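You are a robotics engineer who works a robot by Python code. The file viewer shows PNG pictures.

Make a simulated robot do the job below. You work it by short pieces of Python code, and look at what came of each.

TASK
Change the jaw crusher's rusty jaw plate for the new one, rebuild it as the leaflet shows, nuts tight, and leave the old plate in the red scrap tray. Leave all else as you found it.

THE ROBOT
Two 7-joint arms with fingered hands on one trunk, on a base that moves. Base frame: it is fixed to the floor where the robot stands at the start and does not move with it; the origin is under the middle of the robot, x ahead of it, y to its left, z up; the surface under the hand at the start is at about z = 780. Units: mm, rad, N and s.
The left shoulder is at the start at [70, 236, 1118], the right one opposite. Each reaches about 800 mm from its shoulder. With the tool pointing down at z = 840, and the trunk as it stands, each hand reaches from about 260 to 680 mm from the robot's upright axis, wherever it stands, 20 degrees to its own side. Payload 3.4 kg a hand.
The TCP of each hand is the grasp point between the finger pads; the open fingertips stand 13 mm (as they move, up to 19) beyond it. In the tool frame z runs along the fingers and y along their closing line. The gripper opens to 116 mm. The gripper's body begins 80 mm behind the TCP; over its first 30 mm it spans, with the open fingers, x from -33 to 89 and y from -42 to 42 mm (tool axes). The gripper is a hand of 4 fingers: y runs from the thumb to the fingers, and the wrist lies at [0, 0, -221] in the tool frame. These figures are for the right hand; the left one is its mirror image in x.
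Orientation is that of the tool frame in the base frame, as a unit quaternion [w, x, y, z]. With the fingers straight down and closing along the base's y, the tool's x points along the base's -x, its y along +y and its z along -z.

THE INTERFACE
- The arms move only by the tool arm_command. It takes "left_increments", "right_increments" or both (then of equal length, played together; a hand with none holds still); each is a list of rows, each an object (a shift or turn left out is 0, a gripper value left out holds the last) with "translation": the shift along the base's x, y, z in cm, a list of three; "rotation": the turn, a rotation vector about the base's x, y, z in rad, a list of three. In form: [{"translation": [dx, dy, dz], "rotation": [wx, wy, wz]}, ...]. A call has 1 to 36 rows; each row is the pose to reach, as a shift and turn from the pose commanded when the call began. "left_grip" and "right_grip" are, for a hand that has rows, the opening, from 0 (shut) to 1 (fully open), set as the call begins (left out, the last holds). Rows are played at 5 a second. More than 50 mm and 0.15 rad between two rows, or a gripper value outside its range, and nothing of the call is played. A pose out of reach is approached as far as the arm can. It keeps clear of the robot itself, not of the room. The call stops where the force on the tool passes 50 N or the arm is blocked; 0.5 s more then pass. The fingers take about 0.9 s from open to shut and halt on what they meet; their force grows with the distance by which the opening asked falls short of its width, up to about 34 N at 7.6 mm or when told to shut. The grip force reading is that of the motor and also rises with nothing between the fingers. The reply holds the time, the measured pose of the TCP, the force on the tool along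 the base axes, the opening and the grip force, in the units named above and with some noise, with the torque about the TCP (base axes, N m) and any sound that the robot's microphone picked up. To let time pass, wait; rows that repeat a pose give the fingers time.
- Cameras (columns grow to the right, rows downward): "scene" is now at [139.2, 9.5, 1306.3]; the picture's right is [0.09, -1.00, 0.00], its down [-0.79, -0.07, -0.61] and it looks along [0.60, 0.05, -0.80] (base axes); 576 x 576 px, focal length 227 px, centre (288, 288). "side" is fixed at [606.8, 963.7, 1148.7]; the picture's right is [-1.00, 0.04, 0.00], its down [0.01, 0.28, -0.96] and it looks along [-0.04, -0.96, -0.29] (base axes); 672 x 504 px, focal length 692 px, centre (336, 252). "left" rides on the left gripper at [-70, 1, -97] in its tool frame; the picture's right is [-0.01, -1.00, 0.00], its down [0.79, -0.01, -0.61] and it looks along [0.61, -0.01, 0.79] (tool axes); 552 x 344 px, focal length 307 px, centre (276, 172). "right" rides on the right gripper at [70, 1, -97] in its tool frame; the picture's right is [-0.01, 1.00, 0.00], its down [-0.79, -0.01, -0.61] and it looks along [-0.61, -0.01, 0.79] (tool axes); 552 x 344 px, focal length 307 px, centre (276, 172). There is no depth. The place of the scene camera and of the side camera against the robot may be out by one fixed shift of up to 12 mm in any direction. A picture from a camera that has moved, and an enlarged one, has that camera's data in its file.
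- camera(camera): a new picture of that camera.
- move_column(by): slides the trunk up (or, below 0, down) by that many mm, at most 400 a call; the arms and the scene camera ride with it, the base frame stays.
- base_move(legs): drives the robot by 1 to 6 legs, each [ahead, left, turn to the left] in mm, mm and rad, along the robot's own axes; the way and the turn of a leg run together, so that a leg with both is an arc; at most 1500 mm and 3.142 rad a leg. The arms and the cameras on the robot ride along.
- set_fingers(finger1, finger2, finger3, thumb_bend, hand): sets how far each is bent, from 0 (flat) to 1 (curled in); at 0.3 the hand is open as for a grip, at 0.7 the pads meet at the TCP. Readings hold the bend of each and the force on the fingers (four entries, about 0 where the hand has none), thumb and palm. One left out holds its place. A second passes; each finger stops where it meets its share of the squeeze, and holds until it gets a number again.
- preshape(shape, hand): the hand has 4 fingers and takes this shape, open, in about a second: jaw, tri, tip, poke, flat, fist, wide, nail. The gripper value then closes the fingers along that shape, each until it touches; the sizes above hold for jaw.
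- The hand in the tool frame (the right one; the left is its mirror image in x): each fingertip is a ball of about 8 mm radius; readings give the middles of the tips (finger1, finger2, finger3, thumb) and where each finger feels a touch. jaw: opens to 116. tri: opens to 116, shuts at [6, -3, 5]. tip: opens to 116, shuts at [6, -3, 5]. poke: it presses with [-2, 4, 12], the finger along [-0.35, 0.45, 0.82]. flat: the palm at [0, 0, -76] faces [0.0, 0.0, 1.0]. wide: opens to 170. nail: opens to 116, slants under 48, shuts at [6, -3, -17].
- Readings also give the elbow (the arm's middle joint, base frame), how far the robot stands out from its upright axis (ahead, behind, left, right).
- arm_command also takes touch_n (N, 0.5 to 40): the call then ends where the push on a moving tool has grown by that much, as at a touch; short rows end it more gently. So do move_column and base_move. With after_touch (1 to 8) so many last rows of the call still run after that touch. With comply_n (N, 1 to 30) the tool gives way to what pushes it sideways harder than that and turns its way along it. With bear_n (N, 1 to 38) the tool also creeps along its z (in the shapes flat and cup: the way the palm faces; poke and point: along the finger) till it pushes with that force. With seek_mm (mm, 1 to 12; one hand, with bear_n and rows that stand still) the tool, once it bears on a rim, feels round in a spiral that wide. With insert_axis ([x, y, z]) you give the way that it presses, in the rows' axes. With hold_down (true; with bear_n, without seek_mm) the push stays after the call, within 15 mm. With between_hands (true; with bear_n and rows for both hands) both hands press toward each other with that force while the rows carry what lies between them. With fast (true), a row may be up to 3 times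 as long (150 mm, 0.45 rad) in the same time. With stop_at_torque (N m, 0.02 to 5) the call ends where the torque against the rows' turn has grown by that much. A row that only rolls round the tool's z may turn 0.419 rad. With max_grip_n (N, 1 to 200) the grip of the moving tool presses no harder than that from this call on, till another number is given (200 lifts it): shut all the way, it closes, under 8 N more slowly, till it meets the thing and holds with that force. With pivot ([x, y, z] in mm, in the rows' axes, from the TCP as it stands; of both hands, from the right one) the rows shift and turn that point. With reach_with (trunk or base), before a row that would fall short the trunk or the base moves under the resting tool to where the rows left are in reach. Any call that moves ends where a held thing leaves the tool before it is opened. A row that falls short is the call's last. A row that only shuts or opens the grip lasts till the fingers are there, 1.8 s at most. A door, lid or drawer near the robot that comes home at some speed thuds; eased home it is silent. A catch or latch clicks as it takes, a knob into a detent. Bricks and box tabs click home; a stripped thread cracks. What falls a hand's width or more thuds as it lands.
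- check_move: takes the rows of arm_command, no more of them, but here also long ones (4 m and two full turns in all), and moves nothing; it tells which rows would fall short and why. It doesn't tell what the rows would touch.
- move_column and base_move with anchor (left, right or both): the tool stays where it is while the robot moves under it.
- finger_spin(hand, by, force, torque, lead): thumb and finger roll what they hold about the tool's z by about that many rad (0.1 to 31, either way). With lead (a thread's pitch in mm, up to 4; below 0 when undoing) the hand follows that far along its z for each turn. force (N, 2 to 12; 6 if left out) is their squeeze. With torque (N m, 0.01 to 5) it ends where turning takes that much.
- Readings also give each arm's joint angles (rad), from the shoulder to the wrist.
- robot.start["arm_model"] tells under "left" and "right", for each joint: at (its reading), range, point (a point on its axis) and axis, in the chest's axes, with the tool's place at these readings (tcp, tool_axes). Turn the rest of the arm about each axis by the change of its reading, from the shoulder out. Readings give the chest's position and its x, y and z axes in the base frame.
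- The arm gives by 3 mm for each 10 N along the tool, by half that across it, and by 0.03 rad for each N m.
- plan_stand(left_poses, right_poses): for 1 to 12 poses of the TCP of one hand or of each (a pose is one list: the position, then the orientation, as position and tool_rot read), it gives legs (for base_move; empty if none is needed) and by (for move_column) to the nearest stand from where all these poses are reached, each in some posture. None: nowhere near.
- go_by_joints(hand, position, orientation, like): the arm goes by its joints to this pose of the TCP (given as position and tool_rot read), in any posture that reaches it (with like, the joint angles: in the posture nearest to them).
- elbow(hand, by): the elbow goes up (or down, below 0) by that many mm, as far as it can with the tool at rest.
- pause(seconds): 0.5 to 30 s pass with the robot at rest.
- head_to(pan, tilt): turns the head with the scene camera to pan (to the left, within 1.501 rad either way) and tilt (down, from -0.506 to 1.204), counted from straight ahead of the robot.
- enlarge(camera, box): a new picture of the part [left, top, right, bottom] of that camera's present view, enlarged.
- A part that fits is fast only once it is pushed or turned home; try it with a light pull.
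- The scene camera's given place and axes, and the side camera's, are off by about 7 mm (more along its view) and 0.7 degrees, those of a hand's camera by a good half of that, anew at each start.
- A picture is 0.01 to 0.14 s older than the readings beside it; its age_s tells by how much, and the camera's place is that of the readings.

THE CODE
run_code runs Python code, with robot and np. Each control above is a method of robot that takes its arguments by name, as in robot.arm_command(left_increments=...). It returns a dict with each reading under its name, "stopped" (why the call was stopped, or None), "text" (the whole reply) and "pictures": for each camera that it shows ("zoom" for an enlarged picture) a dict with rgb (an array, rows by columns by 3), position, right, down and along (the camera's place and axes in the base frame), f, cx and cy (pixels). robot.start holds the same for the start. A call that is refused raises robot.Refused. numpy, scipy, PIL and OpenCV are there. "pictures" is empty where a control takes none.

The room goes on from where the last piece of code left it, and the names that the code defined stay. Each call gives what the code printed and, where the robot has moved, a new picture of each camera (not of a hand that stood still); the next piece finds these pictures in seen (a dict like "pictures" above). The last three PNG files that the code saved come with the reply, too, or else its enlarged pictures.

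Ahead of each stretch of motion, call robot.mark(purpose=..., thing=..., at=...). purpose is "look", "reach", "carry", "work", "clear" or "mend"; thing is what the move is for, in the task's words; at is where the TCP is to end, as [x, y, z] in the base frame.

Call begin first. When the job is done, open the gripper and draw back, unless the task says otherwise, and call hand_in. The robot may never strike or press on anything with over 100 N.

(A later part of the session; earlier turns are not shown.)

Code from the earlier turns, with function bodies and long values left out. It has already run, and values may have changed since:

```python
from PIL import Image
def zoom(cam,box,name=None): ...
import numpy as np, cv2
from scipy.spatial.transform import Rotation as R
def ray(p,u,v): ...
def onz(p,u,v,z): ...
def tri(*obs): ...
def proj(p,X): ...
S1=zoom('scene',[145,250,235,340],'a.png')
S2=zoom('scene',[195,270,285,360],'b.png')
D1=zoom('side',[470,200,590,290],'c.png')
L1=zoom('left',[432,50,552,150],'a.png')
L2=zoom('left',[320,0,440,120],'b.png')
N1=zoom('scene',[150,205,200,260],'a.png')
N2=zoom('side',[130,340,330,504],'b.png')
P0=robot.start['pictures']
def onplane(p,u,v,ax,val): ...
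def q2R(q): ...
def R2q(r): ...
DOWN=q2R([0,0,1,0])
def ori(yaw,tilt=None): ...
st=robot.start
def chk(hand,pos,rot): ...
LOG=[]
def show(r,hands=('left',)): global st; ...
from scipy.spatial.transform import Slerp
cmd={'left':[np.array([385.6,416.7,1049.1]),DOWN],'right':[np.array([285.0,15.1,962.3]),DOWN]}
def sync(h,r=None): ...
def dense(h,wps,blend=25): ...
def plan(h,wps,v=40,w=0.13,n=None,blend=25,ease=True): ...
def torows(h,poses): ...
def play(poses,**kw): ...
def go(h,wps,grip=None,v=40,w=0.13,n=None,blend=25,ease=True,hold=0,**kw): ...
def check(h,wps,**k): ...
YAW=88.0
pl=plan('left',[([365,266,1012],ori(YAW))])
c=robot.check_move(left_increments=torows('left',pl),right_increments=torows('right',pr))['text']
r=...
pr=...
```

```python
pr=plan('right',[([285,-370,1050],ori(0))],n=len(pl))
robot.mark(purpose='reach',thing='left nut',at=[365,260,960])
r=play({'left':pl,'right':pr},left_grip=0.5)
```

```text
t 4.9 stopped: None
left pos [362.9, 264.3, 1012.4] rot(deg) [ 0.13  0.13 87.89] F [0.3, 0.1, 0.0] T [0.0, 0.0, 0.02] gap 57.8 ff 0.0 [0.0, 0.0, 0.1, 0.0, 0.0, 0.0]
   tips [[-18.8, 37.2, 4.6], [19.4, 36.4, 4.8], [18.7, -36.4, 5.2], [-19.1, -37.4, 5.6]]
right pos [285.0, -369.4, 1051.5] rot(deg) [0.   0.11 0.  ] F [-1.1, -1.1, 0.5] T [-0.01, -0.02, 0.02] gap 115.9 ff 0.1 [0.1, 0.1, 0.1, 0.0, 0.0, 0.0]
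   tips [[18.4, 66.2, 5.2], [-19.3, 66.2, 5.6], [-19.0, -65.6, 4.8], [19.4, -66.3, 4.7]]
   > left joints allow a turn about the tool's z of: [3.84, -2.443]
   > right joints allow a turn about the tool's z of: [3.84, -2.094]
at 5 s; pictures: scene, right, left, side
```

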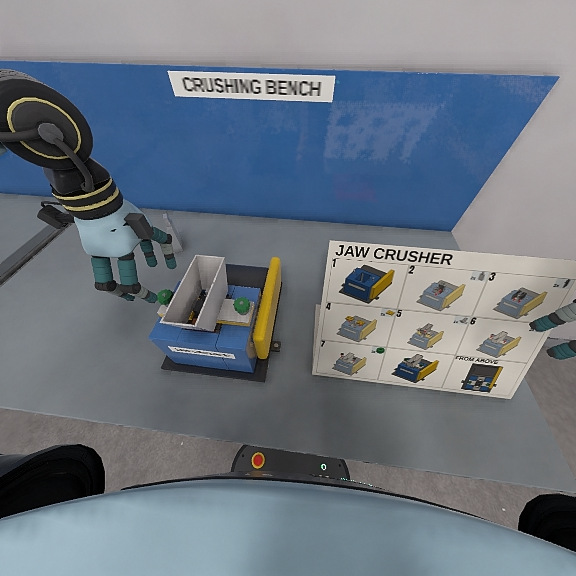

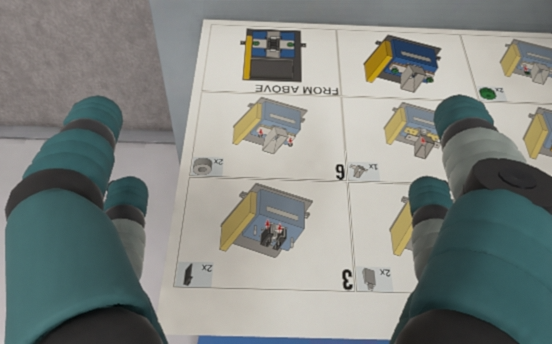

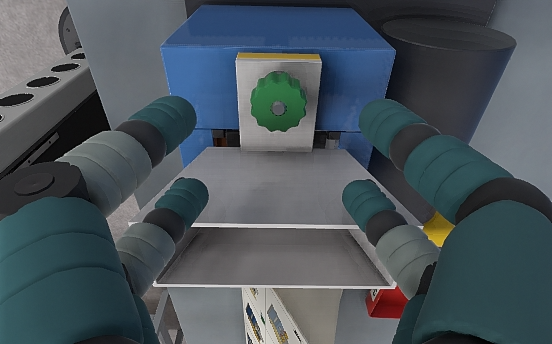

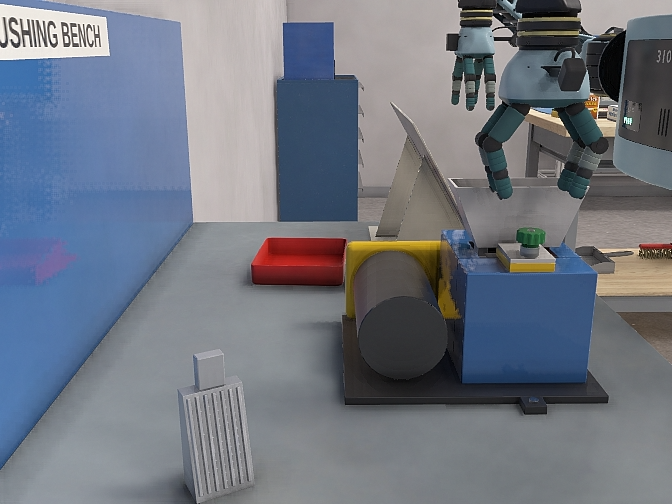

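```python
print(st['text'])
zoom('scene',[330,245,410,315],'a.png')
zoom('scene',[500,260,576,330],'b.png')
p=zoom('right',[165,170,365,300])
Image.fromarray(p['rgb'][::-1,::-1]).resize((1104,688)).save('c.png')
```

```text
time: 4.9
left_position: [362.9, 264.3, 1012.4]
left_tool_rot: [-0.001, -0.694, 0.72, 0.001]
left_contact_force: [0.3, 0.1, 0.0]
left_ft_torque: [0.0, 0.0, 0.02]
left_finger_gap: 57.8
left_finger_force: 0.0
left_shape: tip
left_bend: [0.5, 0.5, 0.5, 0.5]
left_finger forces: [0.0, 0.0, 0.1, 0.0, 0.0, 0.0]
left_fingertips: [[-18.8, 37.2, 4.6], [19.4, 36.4, 4.8], [18.7, -36.4, 5.2], [-19.1, -37.4, 5.6]]
left_joint angles: [-0.105, 2.311, 0.311, 2.19, -0.867, 1.278, 0.635]
left_elbow: [117.1, 431.2, 1303.6]
right_position: [285.0, -369.4, 1051.5]
right_tool_rot: [-0.001, 0.0, 1.0, 0.0]
right_contact_force: [-1.1, -1.1, 0.5]
right_ft_torque: [-0.01, -0.02, 0.02]
right_finger_gap: 115.9
right_finger_force: 0.1
right_shape: jaw
right_bend: [0.3, 0.3, 0.3, 0.3]
right_finger forces: [0.1, 0.1, 0.1, 0.0, 0.0, 0.0]
right_fingertips: [[18.4, 66.2, 5.2], [-19.3, 66.2, 5.6], [-19.0, -65.6, 4.8], [19.4, -66.3, 4.7]]
right_joint angles: [1.573, 1.73, -0.984, 2.283, 1.981, -2.005, -0.927]
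right_elbow: [49.6, -510.4, 1134.6]
left joints allow a turn about the tool's z of: [3.84, -2.443]
right joints allow a turn about the tool's z of: [3.84, -2.094]
trunk travel left (down, up): [-625.0, 315.0]
robot x, y, heading: [-1.5, 0.0, 0.003]
stands out: [431.0, 263.0, 509.0, 577.0]
chest position: [1.7, 0.1, 1117.2]
chest axes: [[1.0, 0.0, -0.0014], [0.0, 1.0, 0.0004], [0.0014, -0.0004, 1.0]]
head pan, tilt: [0.089, 0.918]
at 5 s; pictures: a.png, b.png, c.png
```

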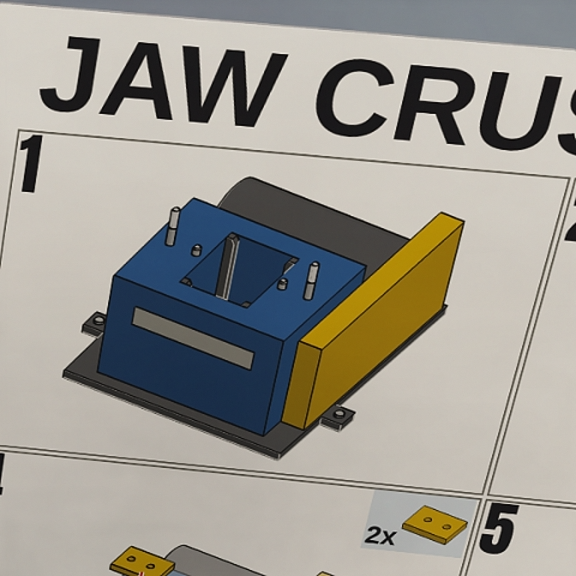

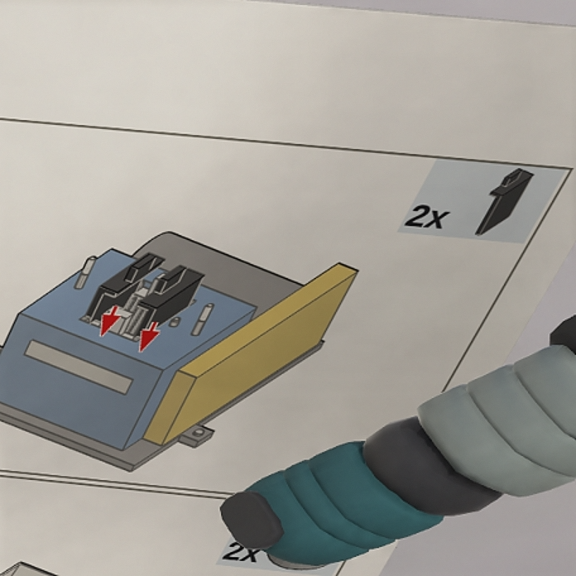

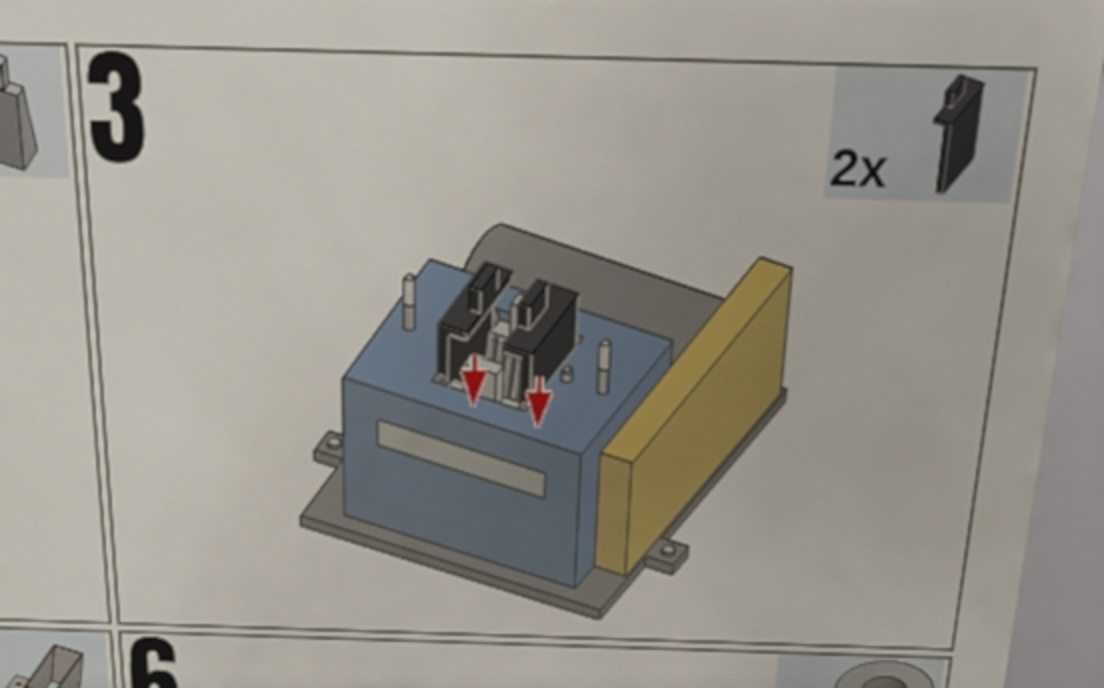

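```python
p=zoom('right',[160,250,230,294]);Image.fromarray(p['rgb'][::-1,::-1]).resize((1104,688),Image.LANCZOS).save('a.png')
p=zoom('right',[225,22,325,84]);Image.fromarray(p['rgb'][::-1,::-1]).resize((1104,688),Image.LANCZOS).save('b.png')
p=zoom('right',[232,205,312,255]);Image.fromarray(p['rgb'][::-1,::-1]).resize((1104,688),Image.LANCZOS).save('c.png')
```

```text
at 5 s; pictures: a.png, b.png, c.png
```

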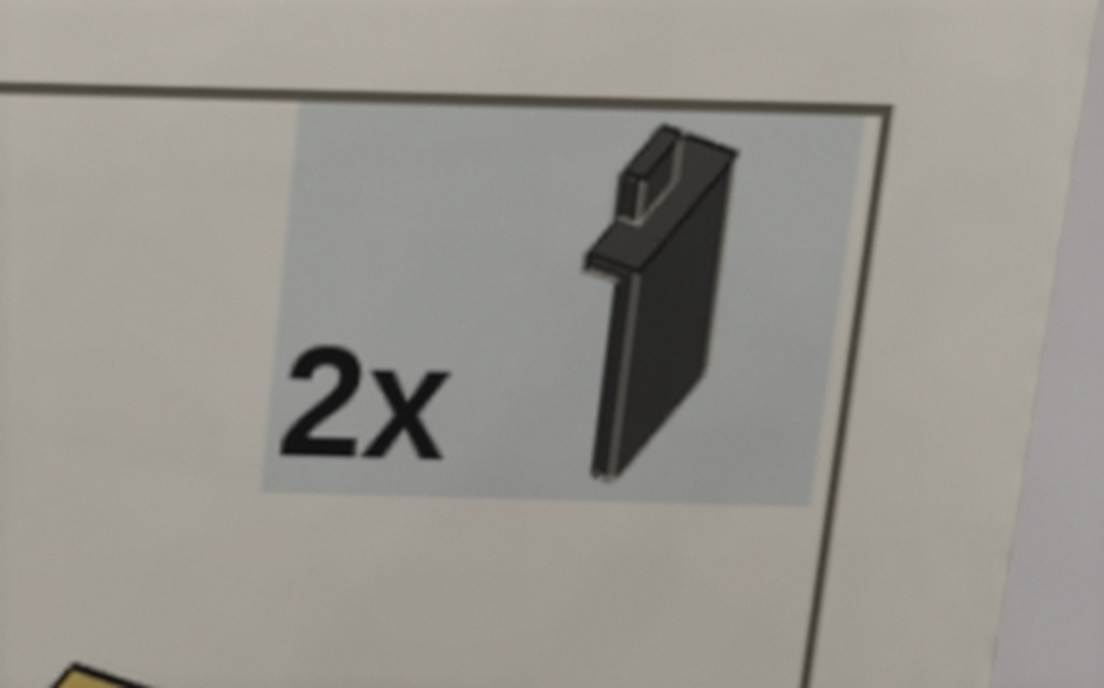

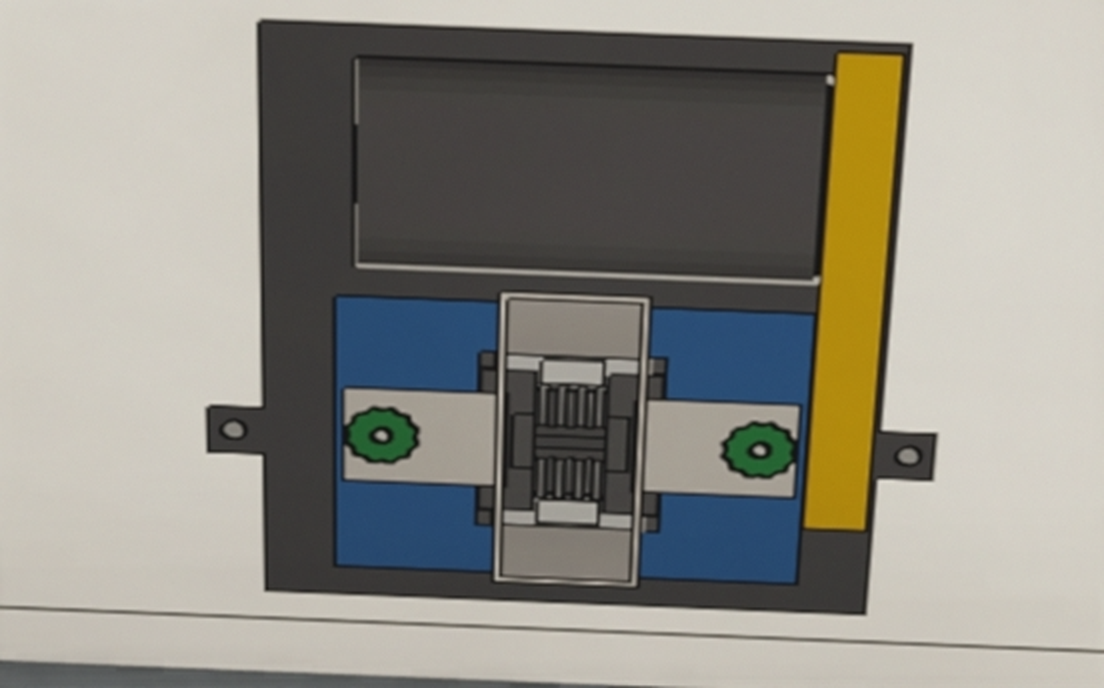

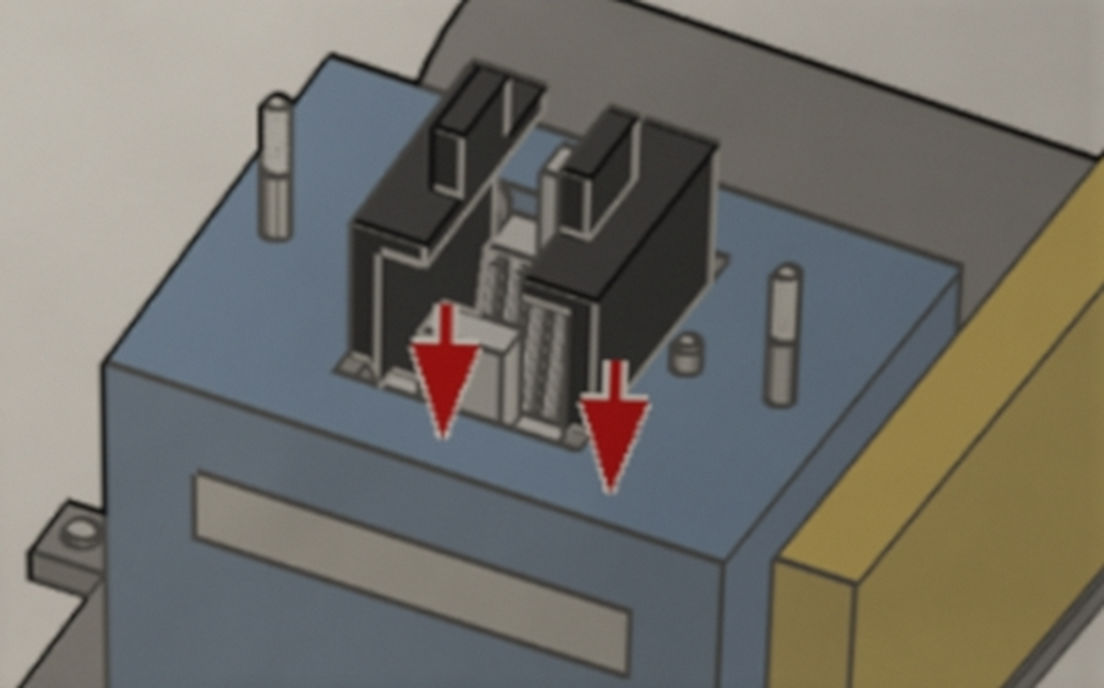

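```python
L3=zoom('left',[198,45,358,160],'a.png')
D2=zoom('side',[460,150,620,270],'b.png')
S3=zoom('scene',[90,220,200,330],'c.png')
for p in (L3,D2,S3): print({a:b for a,b in p.items() if a!='rgb'})
```

```text
{'position': array([ 365.4,  334.6, 1111.3]), 'right': array([ 1.  , -0.03, -0.  ]), 'down': array([-0.02, -0.79,  0.61]), 'along': array([-0.02, -0.61, -0.79]), 'f': 918.0, 'cx': 270.0, 'cy': 379.9, 'age_s': 0.029}
{'position': array([ 606.8,  963.7, 1148.7]), 'right': array([-1.  ,  0.04,  0.  ]), 'down': array([ 0.01,  0.28, -0.96]), 'along': array([-0.04, -0.96, -0.29]), 'f': 2907.9, 'cx': -520.8, 'cy': 428.4, 'age_s': 0.034}
{'position': array([ 138.2,    7.2, 1306.2]), 'right': array([ 0.09, -1.  , -0.  ]), 'down': array([-0.79, -0.07, -0.61]), 'along': array([ 0.6 ,  0.05, -0.79]), 'f': 1190.0, 'cx': 1036.8, 'cy': 356.1, 'age_s': 0.034}
at 5 s; pictures: a.png, b.png, c.png
```

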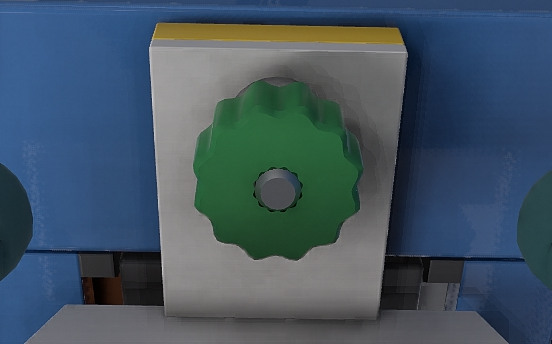

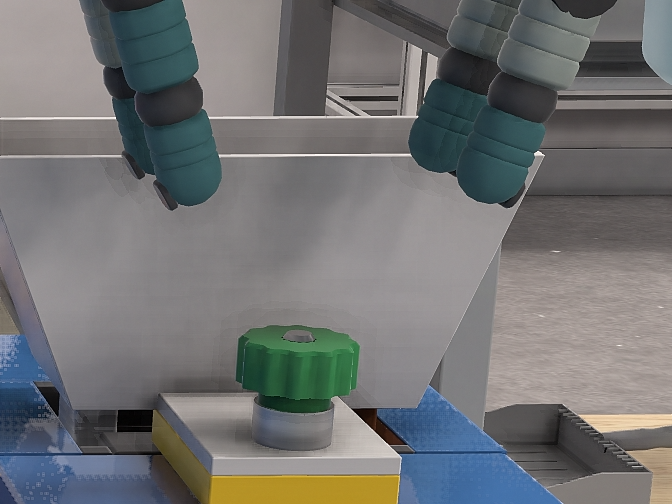

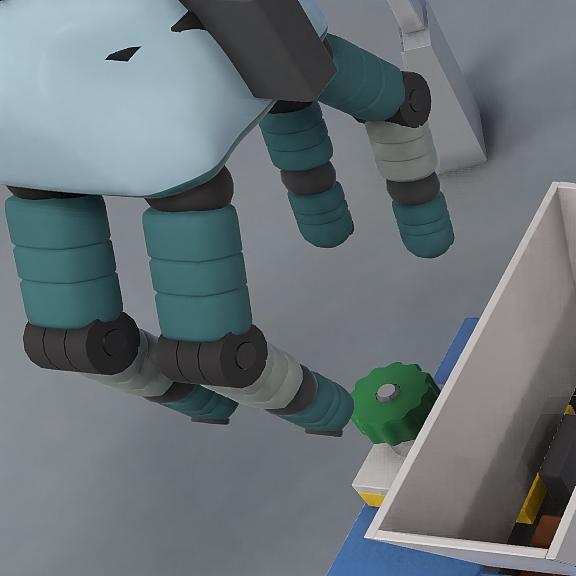

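```python
print(tri((L1,404,231),(L3,279,187)))
print(tri((D2,299,334),(L3,279,187)))
print(tri((S3,387,392),(L3,279,187)))
print(tri((S3,387,392),(D2,299,334)))
F1=zoom('left',[130,80,250,240],'a.png')
F2=zoom('left',[320,80,440,240],'b.png')
def tipsw(r,h='left'):
    return np.array(r[h+'_position'])+q2R(r[h+'_tool_rot']).apply(np.array(r[h+'_fingertips']))
for t in tipsw(st): print(t,'F1',proj(F1,t),'F2',proj(F2,t),'D2',proj(D2,t),'S3',proj(S3,t))
print(F1['f'])
```

```text
(array([364.75, 265.22, 966.87]), [0.1, 0.1])
(array([367.2 , 261.38, 961.15]), [2.8, 2.8])
(array([364.92, 261.57, 959.42]), [0.3, 0.3])
(array([367.16, 260.24, 960.57]), [2.5, 2.5])
[ 326.4   284.46 1007.9 ] F1 [243.23  67.08] F2 [-165.27   67.08] D2 [522.91 171.63] S3 [193.24 397.08]
[ 325.8   246.25 1007.7 ] F1 [282.35 235.24] F2 [-126.15  235.24] D2 [467.21 142.23] S3 [312.33 408.07]
[ 398.57  244.27 1007.1 ] F1 [633.36 234.4 ] F2 [224.86 234.4 ] D2 [181.37 145.39] S3 [415.67 235.83]
[ 400.96  282.01 1006.69] F1 [675.75  67.26] F2 [267.25  67.26] D2 [214.14 177.13] S3 [313.39 224.54]
659.8
at 5 s; pictures: a.png, b.png
```

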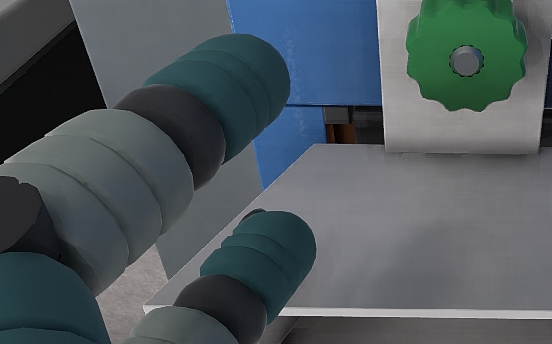

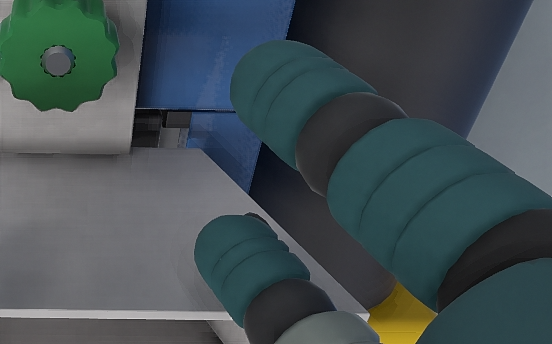

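```python
from scipy.optimize import least_squares
CAL={c:np.zeros(6) for c in ('scene','side','left','right')}
def corr(p,cam,x=None):
    x=CAL[cam] if x is None else x
    M=np.array([p['right'],p['down'],p['along']],float).T
    U,_,Vt=np.linalg.svd(M);M=U@Vt
    M2=M@R.from_rotvec(x[3:]).as_matrix()
    q=dict(p);q['position']=np.array(p['position'])+M@x[:3]
    q['right'],q['down'],q['along']=M2.T
    return q
def strip(p): return {k:v for k,v in p.items() if k!='rgb'}
OBS=[]   # cam,pic,landmark name or known xyz,u,v,sigma_mm
def ob(cam,p,lm,u,v,s=0.4): OBS.append((cam,strip(p),lm,u,v,s))
tw=tipsw(st)
for cam,p,i,u,v in [('left',F1,0,242,80),('left',F1,1,279,247),('left',F2,3,279,86),('left',F2,2,231,252),
                    ('side',D2,0,490,173),('side',D2,1,441,141),('side',D2,3,189,175),('scene',S3,3,327,221),('scene',S3,2,427,231)]:
    ob(cam,p,tw[i],u,v,0.8)
for cam,p,u,v in [('scene',S1,124,287),('side',D1,342,165),('left',L1,404,231),('left',L3,279,187),('side',D2,299,334),('scene',S3,387,391)]: ob(cam,p,'studL',u,v)
for cam,p,u,v in [('scene',S1,83,402),('side',D1,478,329),('left',L3,150,46)]: ob(cam,p,'flNL',u,v)
for cam,p,u,v in [('side',D1,226,330),('left',L1,305,52),('left',L3,407,53)]: ob(cam,p,'flFL',u,v)
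for cam,p,u,v in [('side',D1,222,403),('left',L1,272,28),('left',L3,400,28)]: ob(cam,p,'yFL',u,v)
for cam,p,u,v in [('side',D1,473,402),('left',L3,156,23)]: ob(cam,p,'yNL',u,v)
for cam,p,u,v in [('scene',S1,100,468),('side',D2,545,153),('left',F1,143,305),('scene',S3,367,535)]: ob(cam,p,'hopNL',u,v,0.6)
for cam,p,u,v in [('scene',S1,328,31),('scene',S3,555,182)]: ob(cam,p,'hopFL',u,v,0.6)
ob('side',P0['side'],'hopFL',457.6,185.3,1.0)
ob('scene',N1,'tab',186,113,.7);ob('side',N2,'tab',270,44,.7)
ob('scene',N1,'foot',260,505,.8);ob('side',N2,'foot',412,446,.8)
ob('side',P0['side'],'boltL',534,399,1.5);ob('left',L2,'boltL',224,115,.8)
LM={}
def BA(verbose=True):
    names=sorted({o[2] for o in OBS if isinstance(o[2],str)})
    cams=list(CAL)
    for n in names:
        if n not in LM: LM[n]=tri(*[(corr(o[1],o[0]),o[3],o[4]) for o in OBS if isinstance(o[2],str) and o[2]==n])[0]
    x0=np.concatenate([CAL[c] for c in cams]+[LM[n] for n in names])
    def res(x):
        out=[]
        for cam,p,lm,u,v,s in OBS:
            i=cams.index(cam);q=corr(p,cam,x[6*i:6*i+6])
            X=x[24+3*names.index(lm):][:3] if isinstance(lm,str) else lm
            z=(X-q['position'])@q['along']
            out+=list((proj(q,X)-[u,v])*z/q['f']/s)
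        for i,c in enumerate(cams):
            k=1 if c in('scene','side') else .55
            out+=list(x[6*i:6*i+3]/(np.array([4.5,4.5,7])*k))+list(x[6*i+3:6*i+6]/(np.radians(.5)*k))
        return np.array(out)
    so=least_squares(res,x0,loss='soft_l1',x_scale=np.concatenate([[1,1,1,.003,.003,.003]]*4+[[1,1,1]]*len(names)))
    for i,c in enumerate(cams): CAL[c]=so.x[6*i:6*i+6]
    for i,n in enumerate(names): LM[n]=so.x[24+3*i:][:3]
    if verbose:
        for c in cams: print(c,CAL[c][:3],np.degrees(CAL[c][3:]))
        for n in names: print(n,LM[n])
        rr=res(so.x)[:2*len(OBS)].reshape(-1,2)
        print('rms',np.sqrt((rr**2).mean()))
        for o,e in zip(OBS,rr):
            if np.abs(e).max()>1.8: print('  big',o[0],o[2],o[3:5],e*o[5])
BA()
print('studR',onz(corr(S2,'scene'),301,211,LM['studL'][2]))
```

```text
scene [-3.55  3.84 -3.33] [0.31 0.12 0.31]
side [  1.17   0.66 -10.73] [-0.08  0.18  0.02]
left [-0.59 -3.01  3.45] [-0.15  0.06 -0.07]
right [-0.  0. -0.] [ 0. -0. -0.]
boltL [367.83 324.34 790.79]
flFL [388.54 277.97 932.5 ]
flNL [340.57 280.04 932.76]
foot [654.16 443.09 777.55]
hopFL [434.95 214.15 999.93]
hopNL [286.75 220.88 998.83]
studL [364.11 264.52 961.15]
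tab [690.24 429.34 898.28]
yFL [388.68 277.88 918.  ]
yNL [340.17 279.95 918.12]
rms 0.5522570095415628
  big scene [ 398.57  244.27 1007.1 ] (427, 231) [0.15 1.49]
studR [357.86 115.66 961.15]
at 5 s; pictures: none, as the robot has not moved
```

```python
YAW=87.6
SL=LM['studL'].copy()
sync('left')
r=go('left',[([SL[0],SL[1],978],ori(YAW))],grip=0.26,v=15)
print(r['left_bend'])
```

```text
t 6.3 stopped: None
left pos [364.6, 264.3, 978.2] rot(deg) [-0.13 -0.13 87.73] F [0.3, -0.3, 0.5] T [0.04, -0.02, 0.01] gap 30.5 ff 0.0 [0.0, 0.0, 0.1, 0.0, 0.0, 0.0]
   tips [[-19.0, 21.9, 3.7], [19.1, 22.7, 4.1], [19.4, -23.3, 3.7], [-18.5, -23.5, 3.7]]
   > left joints allow a turn about the tool's z of: [3.84, -2.443]
[0.6, 0.6, 0.6, 0.59]
at 6 s; pictures: scene, left, side
```

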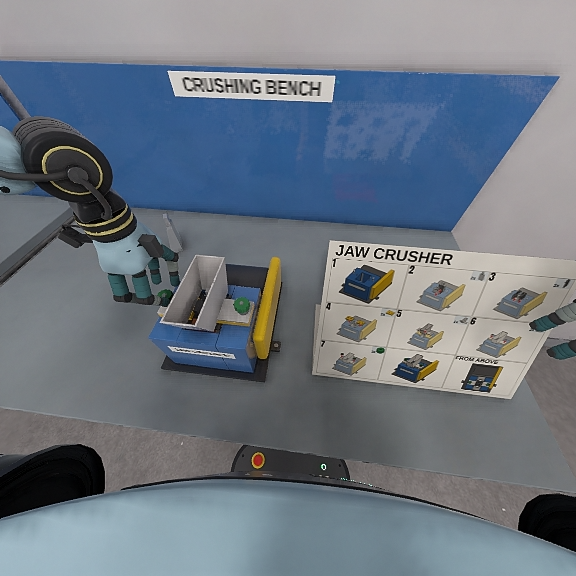

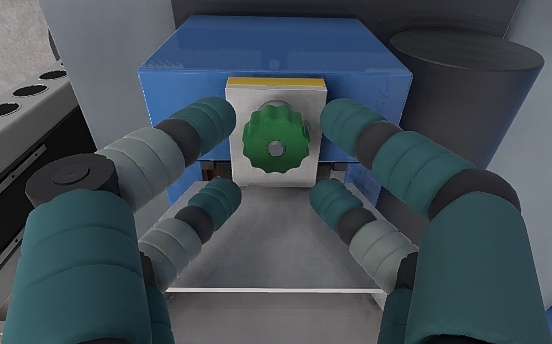

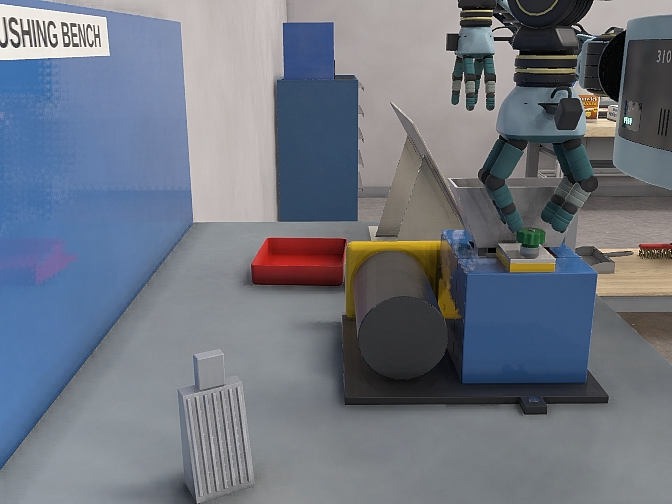

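```python
D3=zoom('side',[440,90,640,270],'a.png')
L4=zoom('left',[180,70,380,230],'b.png')
S4=zoom('scene',[85,225,195,335],'c.png')
print(proj(corr(L4,'left'),SL),proj(corr(D3,'side'),SL))
for t in tipsw(st): print(t,proj(corr(L4,'left'),t),proj(corr(D3,'side'),t))
print(D3['f'])
```

```text
[265.06 162.9 ] [311.48 390.77]
[343.48 284.15 974.44] [137.23 108.84] [385.59 369.1 ]
[341.17 246.11 974.03] [153.66 277.53] [357.17 346.28]
[387.12 243.99 974.56] [382.07 282.33] [239.75 344.87]
[388.82 281.85 974.57] [410.37 114.89] [263.6  368.53]
1938.6
at 6 s; pictures: a.png, b.png, c.png
```

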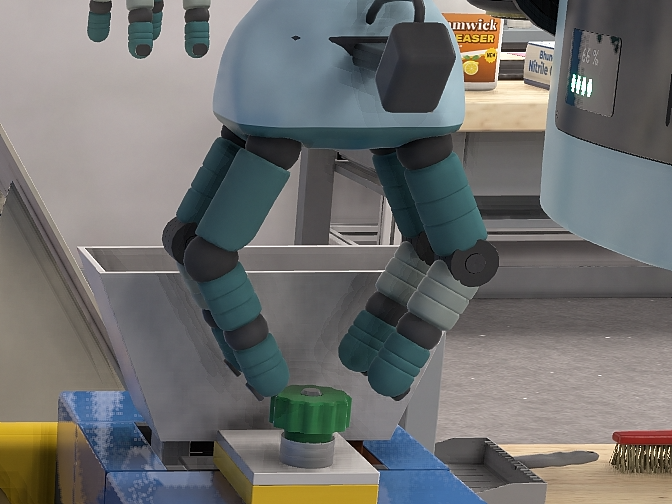

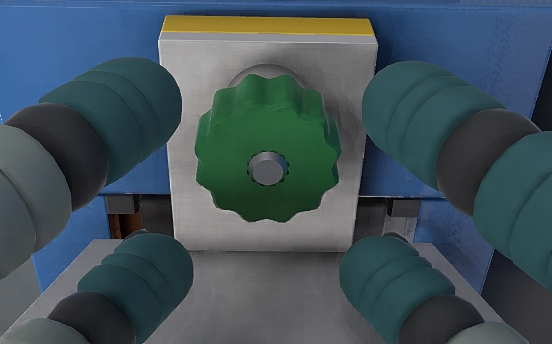

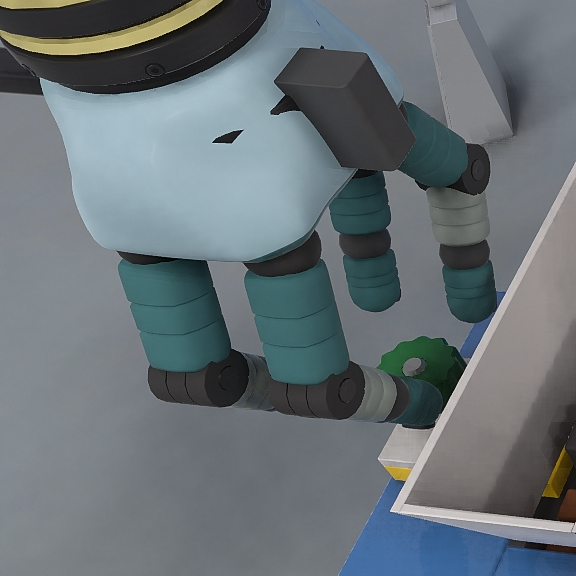

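```python
r=go('left',[([364.0,264.6,957.0],ori(YAW))],v=12)
robot.mark(purpose='work',thing='left nut',at=[364,264.6,957])
r=robot.finger_spin(hand='left',by=-0.4,force=10,lead=-1.5)
show(r);print(r['text'])
L5=zoom('left',[180,90,380,250],'a.png')
```

```text
t 7.5 stopped: None
left pos [364.5, 267.1, 958.7] rot(deg) [-0.13 -0.13 87.73] F [-0.6, 0.0, -0.2] T [0.03, -0.02, -0.01] gap 30.6 ff 0.1 [0.0, 0.0, 0.1, 0.0, 0.1, 0.0]
   tips [[-19.1, 22.8, 4.0], [19.1, 22.7, 4.1], [19.4, -23.3, 3.7], [-18.5, -23.5, 3.7]]
   > left joints allow a turn about the tool's z of: [3.84, -2.443]
t 14.8 stopped: None
left pos [364.3, 264.9, 958.9] rot(deg) [  0.13  -0.13 110.62] F [0.2, -1.2, 0.4] T [0.01, 0.0, -0.01] gap 6.4 ff 0.0 [0.1, 0.8, 0.8, 0.0, 0.1, 0.1]
   tips [[-19.2, 11.7, 4.5], [19.4, 11.8, 5.0], [18.7, -11.7, 4.8], [-19.2, -11.9, 5.1]]
   > left_mean force: [0.31, -1.46, -0.58]
   > left_touch: [-, [12.1, 9.5, 5.1], [12.6, -9.2, 5.2], -]
   > right_mean force: [-0.16, 0.12, 0.03]
   > fingers rolled: -0.401
   > strokes: 1
time: 14.8
left_position: [364.3, 264.9, 958.9]
left_tool_rot: [-0.001, 0.822, -0.569, -0.001]
left_contact_force: [0.2, -1.2, 0.4]
left_mean force: [0.31, -1.46, -0.58]
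left_ft_torque: [0.01, 0.0, -0.01]
left_finger_gap: 6.4
left_finger_force: 0.0
left_shape: tip
left_bend: [0.67, 0.67, 0.67, 0.68]
left_finger forces: [0.1, 0.8, 0.8, 0.0, 0.1, 0.1]
left_fingertips: [[-19.2, 11.7, 4.5], [19.4, 11.8, 5.0], [18.7, -11.7, 4.8], [-19.2, -11.9, 5.1]]
left_touch: [-, [12.1, 9.5, 5.1], [12.6, -9.2, 5.2], -]
left_joint angles: [-0.187, 2.395, 0.204, 2.251, -0.916, 1.059, 1.035]
left_elbow: [136.4, 415.3, 1315.2]
right_position: [285.1, -369.8, 1051.4]
right_tool_rot: [-0.001, 0.0, 1.0, 0.0]
right_contact_force: [0.3, 0.3, 0.1]
right_mean force: [-0.16, 0.12, 0.03]
right_ft_torque: [0.0, 0.0, 0.01]
right_finger_gap: 115.9
right_finger_force: 0.0
right_shape: jaw
right_bend: [0.3, 0.3, 0.3, 0.3]
right_finger forces: [0.0, 0.0, 0.1, 0.0, 0.0, 0.1]
right_fingertips: [[18.4, 66.2, 5.2], [-19.3, 66.2, 5.6], [-19.0, -65.6, 4.8], [19.4, -66.3, 4.7]]
right_joint angles: [1.573, 1.73, -0.984, 2.283, 1.981, -2.005, -0.927]
right_elbow: [49.6, -510.4, 1134.6]
trunk travel left (down, up): [-625.0, 315.0]
robot x, y, heading: [-1.5, 0.0, 0.003]
stands out: [423.0, 263.0, 492.0, 578.0]
chest position: [0.6, -0.8, 1118.9]
chest axes: [[1.0, 0.0, -0.0014], [0.0, 1.0, 0.0009], [0.0014, -0.0009, 1.0]]
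head pan, tilt: [0.089, 0.918]
fingers rolled: -0.401
strokes: 1
at 15 s; pictures: scene, left, side, a.png
```

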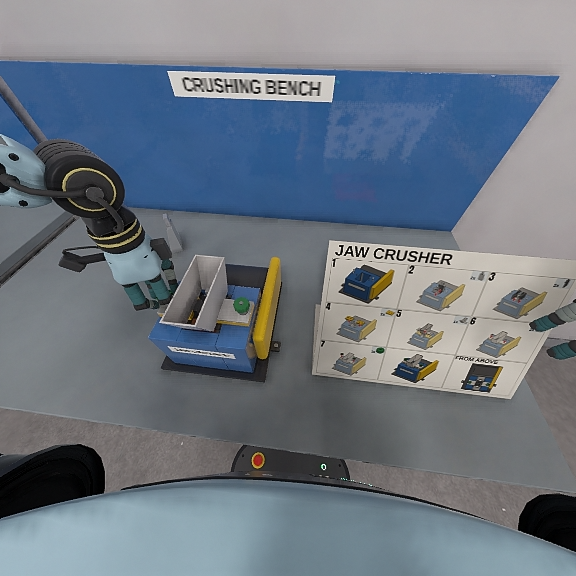

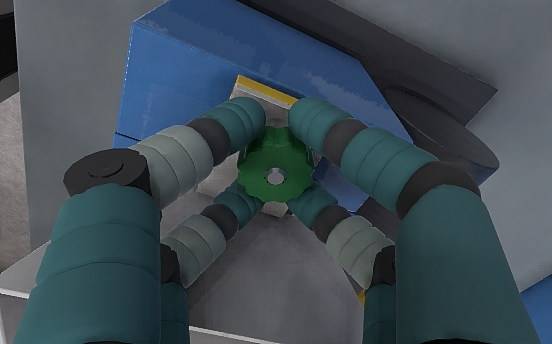

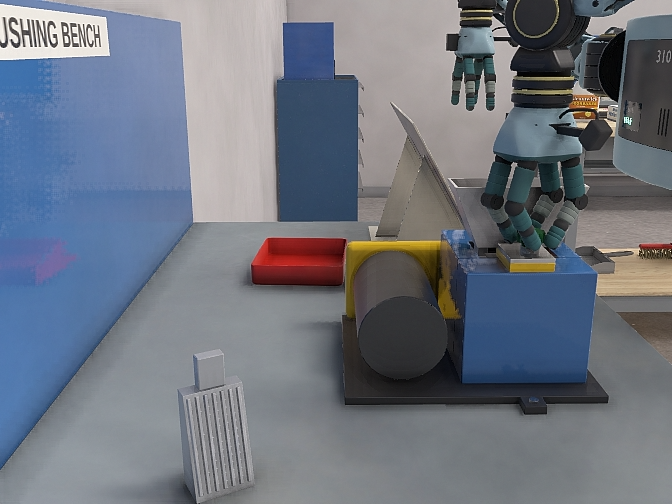

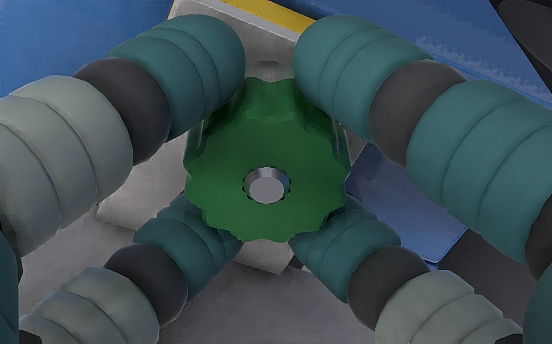

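```python
sync('left')
D4=zoom('side',[460,150,620,270],'a.png')
S5=zoom('scene',[110,235,200,325],'b.png')
r=robot.camera(camera='left');Lf=r['pictures']['left'];Image.fromarray(Lf['rgb']).resize((1104,688),Image.LANCZOS).save('c.png')
print(proj(corr(L5,'left'),SL))
```

```text
[256.66 180.88]
at 15 s; pictures: a.png, b.png, c.png
```

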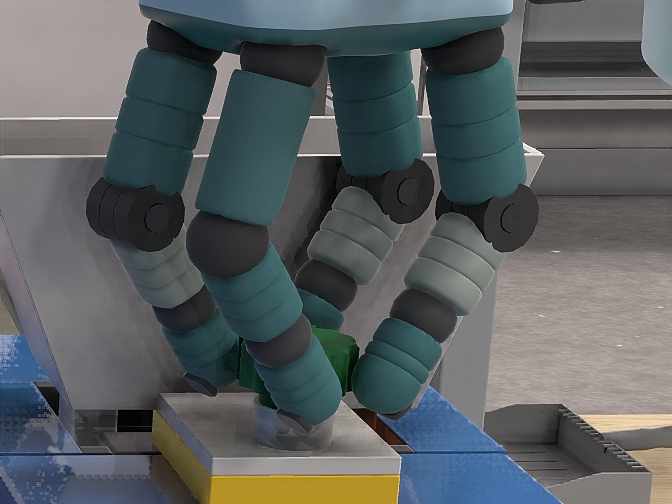

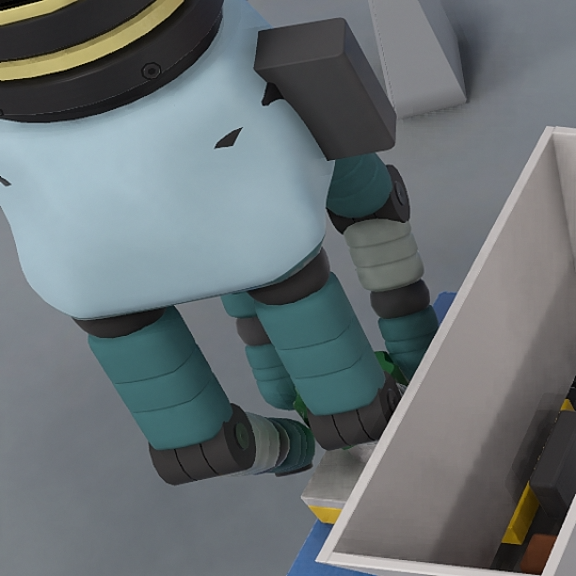

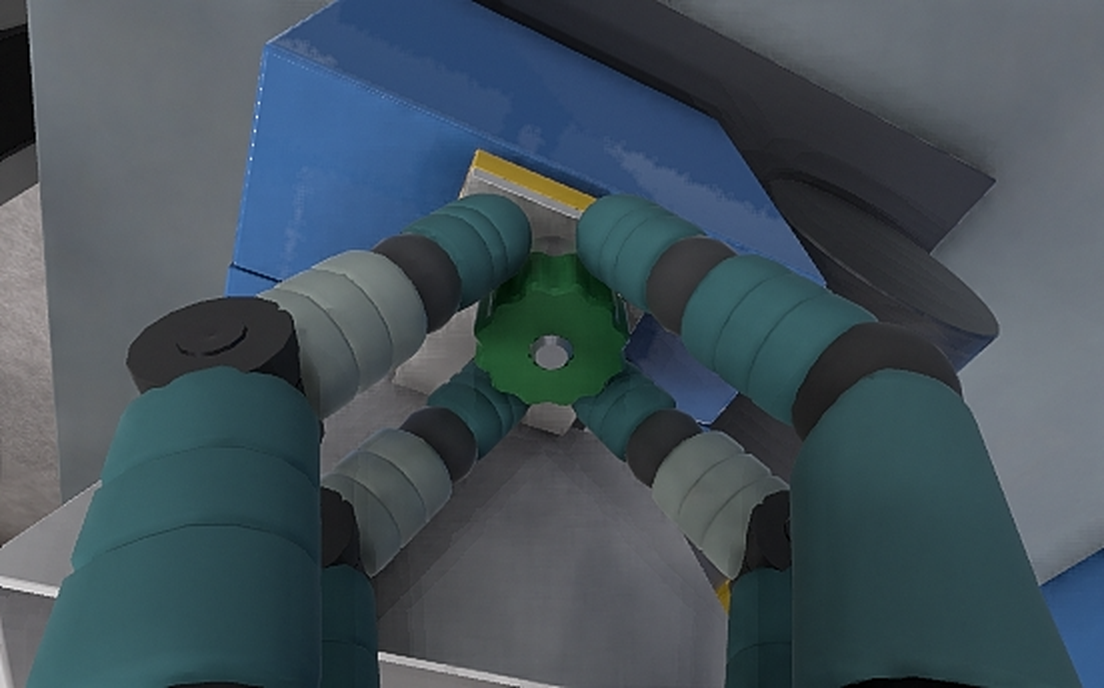

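```python
def totool(X,r=None,h='left'):
    r=r or st
    return q2R(r[h+'_tool_rot']).inv().apply(np.array(X)-r[h+'_position'])
k,e=tri((corr(D4,'side'),513,217),(corr(Lf,'left'),213/2,333/2));print('finger1 outer cap',k,totool(k),e)
# other caps, on the knuckle height
for n,p,c,u,v in [('f1 inner',S5,'scene',243,435),('f2 cap',D4,'side',409,190),('f3 cap',D4,'side',158,218)]:
    X=onz(corr(p,c),u,v,k[2]);print(n,X,totool(X))
ob('left',L4,'studL',268,166);ob('left',L5,'studL',266,190);ob('side',D3,'studL',311,390);ob('scene',S4,'studL',414,365)
ob('left',L4,'flNL',160,39);ob('left',L4,'flFL',378,44);ob('left',L4,'yFL',369,19);ob('left',L4,'yNL',165,15)
BA()
```

```text
finger1 outer cap [317.94 277.19 994.23] [-27.93  39.05 -35.28] [1.0, 1.0]
f1 inner [323.17 258.94 994.23] [ -9.    40.58 -35.33]
f2 cap [331.62 244.68 994.23] [  7.33  37.69 -35.37]
f3 cap [405.76 275.04 994.23] [  5.01 -42.39 -35.33]
scene [-6.18  3.21 -0.62] [0.27 0.21 0.46]
side [ 2.01  0.29 -3.92] [0.   0.24 0.15]
left [-1.81 -4.14  4.08] [-0.45  0.52 -0.  ]
right [-0. -0. -0.] [ 0.  0. -0.]
boltL [367.55 323.25 792.89]
flFL [388.81 277.92 933.63]
flNL [341.37 280.16 933.9 ]
foot [652.42 440.77 780.23]
hopFL [ 434.63  214.47 1000.62]
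hopNL [287.89 221.9  999.21]
studL [364.59 264.65 962.03]
tab [688.06 426.94 899.87]
yFL [388.93 277.88 919.27]
yNL [340.94 279.9  919.25]
rms 0.694578883171578
  big scene [ 400.96  282.01 1006.69] (327, 221) [-0.41  1.92]
  big scene [ 398.57  244.27 1007.1 ] (427, 231) [0.53 2.04]
  big left studL (266, 190) [-0.83 -0.46]
at 15 s; pictures: none, as the robot has not moved
```

```python
def qplay(h,ps,**kw):
    global st
    r=robot.arm_command(**{h+'_increments':torows(h,ps)},**kw)
    if r['stopped']: sync(h,r)
    else: cmd[h]=[ps[-1][0].copy(),ps[-1][1]]
    st=r;LOG.append(r);return r
def yaw_of(r,h='left'):
    x=q2R(r[h+'_tool_rot']).apply([0,1,0]);return np.degrees(np.arctan2(-x[0],x[1]))
def brief(r,tag=''):
    print(tag,'t',r['time'],np.array(r['left_position']),'yaw %.1f'%yaw_of(r),'F',r['left_contact_force'],'T',r['left_ft_torque'],'gap',r['left_finger_gap'],r['left_finger forces'],r['stopped'] or '',r.get('sound',''),r.get('sounds',''))
def stroke(c,y0,y1,dz=0,force=12,opening=0.125,tilt=0,**kw):
    O=lambda y:R.from_rotvec([0,0,np.radians(y)])*R.from_rotvec([0,np.radians(tilt),0])*DOWN
    c=np.array(c,float)
    ps=[tuple(cmd['left'])]+plan('left',[(c,O(y0))],v=10,w=0.4,n=3,ease=False)
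    r=qplay('left',ps,left_grip=opening)
    if r['stopped']: brief(r,'back');return r
    ps=[tuple(cmd['left'])]*2+plan('left',[(c+[0,0,dz],O(y1))],v=10,w=0.4,n=3,ease=False)
    r=qplay('left',ps,left_grip=0.0,max_grip_n=force,**kw)
    brief(r);return r
robot.mark(purpose='work',thing='left nut',at=[364.5,264.7,958.5])
D5a=zoom('side',[490,205,590,280])
for i in range(4):
    r=stroke([364.5,264.8,958.5+0.2*i],YAW-23.5,YAW+23.5,dz=0.2)
    if r['stopped']: break
print(r['text'])
D5=zoom('side',[490,205,590,280],'a.png');Image.fromarray(D5a['rgb']).save('b.png')
L6=zoom('left',[220,130,340,220],'c.png')
```

```text
t 18.5 [365.1 264.8 957.3] yaw 111.3 F [0.5, -2.8, 0.0] T [0.02, -0.05, -0.01] gap 0.0 [16.6, 10.6, 11.8, 0.0, 0.1, 0.0]   
 t 22.6 [364.1 263.3 957.7] yaw 111.0 F [-1.1, -5.9, 0.0] T [-0.04, -0.03, -0.01] gap 0.0 [17.7, 13.3, 12.7, 0.0, 0.1, 0.0]   
 t 27.5 [364.4 264.7 956.4] yaw 111.2 F [1.0, -1.1, 0.2] T [0.0, 0.03, 0.0] gap 0.0 [11.8, 8.9, 12.8, 0.0, 7.6, 0.1]   
 t 31.6 [365.5 264.8 956.7] yaw 111.2 F [-3.7, 1.1, -0.1] T [0.0, 0.04, 0.01] gap 0.0 [13.7, 12.8, 11.5, 0.0, 9.6, 0.0]   
time: 31.6
left_position: [365.5, 264.8, 956.7]
left_tool_rot: [0.001, 0.825, -0.565, 0.001]
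left_contact_force: [-3.7, 1.1, -0.1]
left_ft_torque: [0.0, 0.04, 0.01]
left_finger_gap: 0.0
left_finger_force: 12.1
left_shape: tip
left_bend: [0.72, 0.71, 0.71, 0.7]
left_finger forces: [13.7, 12.8, 11.5, 0.0, 9.6, 0.0]
left_fingertips: [[-18.7, 5.5, 4.4], [19.1, 5.8, 4.8], [19.0, -5.1, 4.3], [-19.7, -1.2, 3.3]]
left_touch: [[-14.0, 3.4, 4.0], [13.3, 4.0, 4.6], [13.6, -3.2, 3.7], [-14.8, 0.1, 3.6]]
left_joint angles: [-0.22, 2.306, 0.26, 2.251, -0.99, 1.122, 1.1]
left_elbow: [139.4, 434.9, 1296.2]
right_position: [283.7, -368.6, 1049.7]
right_tool_rot: [-0.001, 0.0, 1.0, 0.0]
right_contact_force: [-0.2, 0.6, 0.1]
right_ft_torque: [0.0, -0.02, -0.03]
right_finger_gap: 115.9
right_finger_force: 0.1
right_shape: jaw
right_bend: [0.3, 0.3, 0.3, 0.3]
right_finger forces: [0.0, 0.1, 0.1, 0.0, 0.1, 0.1]
right_fingertips: [[18.4, 66.2, 5.2], [-19.3, 66.2, 5.6], [-19.0, -65.6, 4.8], [19.4, -66.3, 4.7]]
right_joint angles: [1.573, 1.726, -0.983, 2.279, 1.981, -2.007, -0.925]
right_elbow: [51.4, -508.9, 1130.9]
left joints allow a turn about the tool's z of: [4.189, -2.094]
trunk travel left (down, up): [-624.0, 316.0]
robot x, y, heading: [-1.5, 0.0, 0.003]
stands out: [419.0, 263.0, 511.0, 577.0]
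chest position: [2.0, 0.3, 1117.1]
chest axes: [[1.0, 0.0002, -0.001], [-0.0002, 1.0, 0.0003], [0.001, -0.0003, 1.0]]
head pan, tilt: [0.089, 0.918]
at 32 s; pictures: scene, left, side, a.png, b.png, c.png
```

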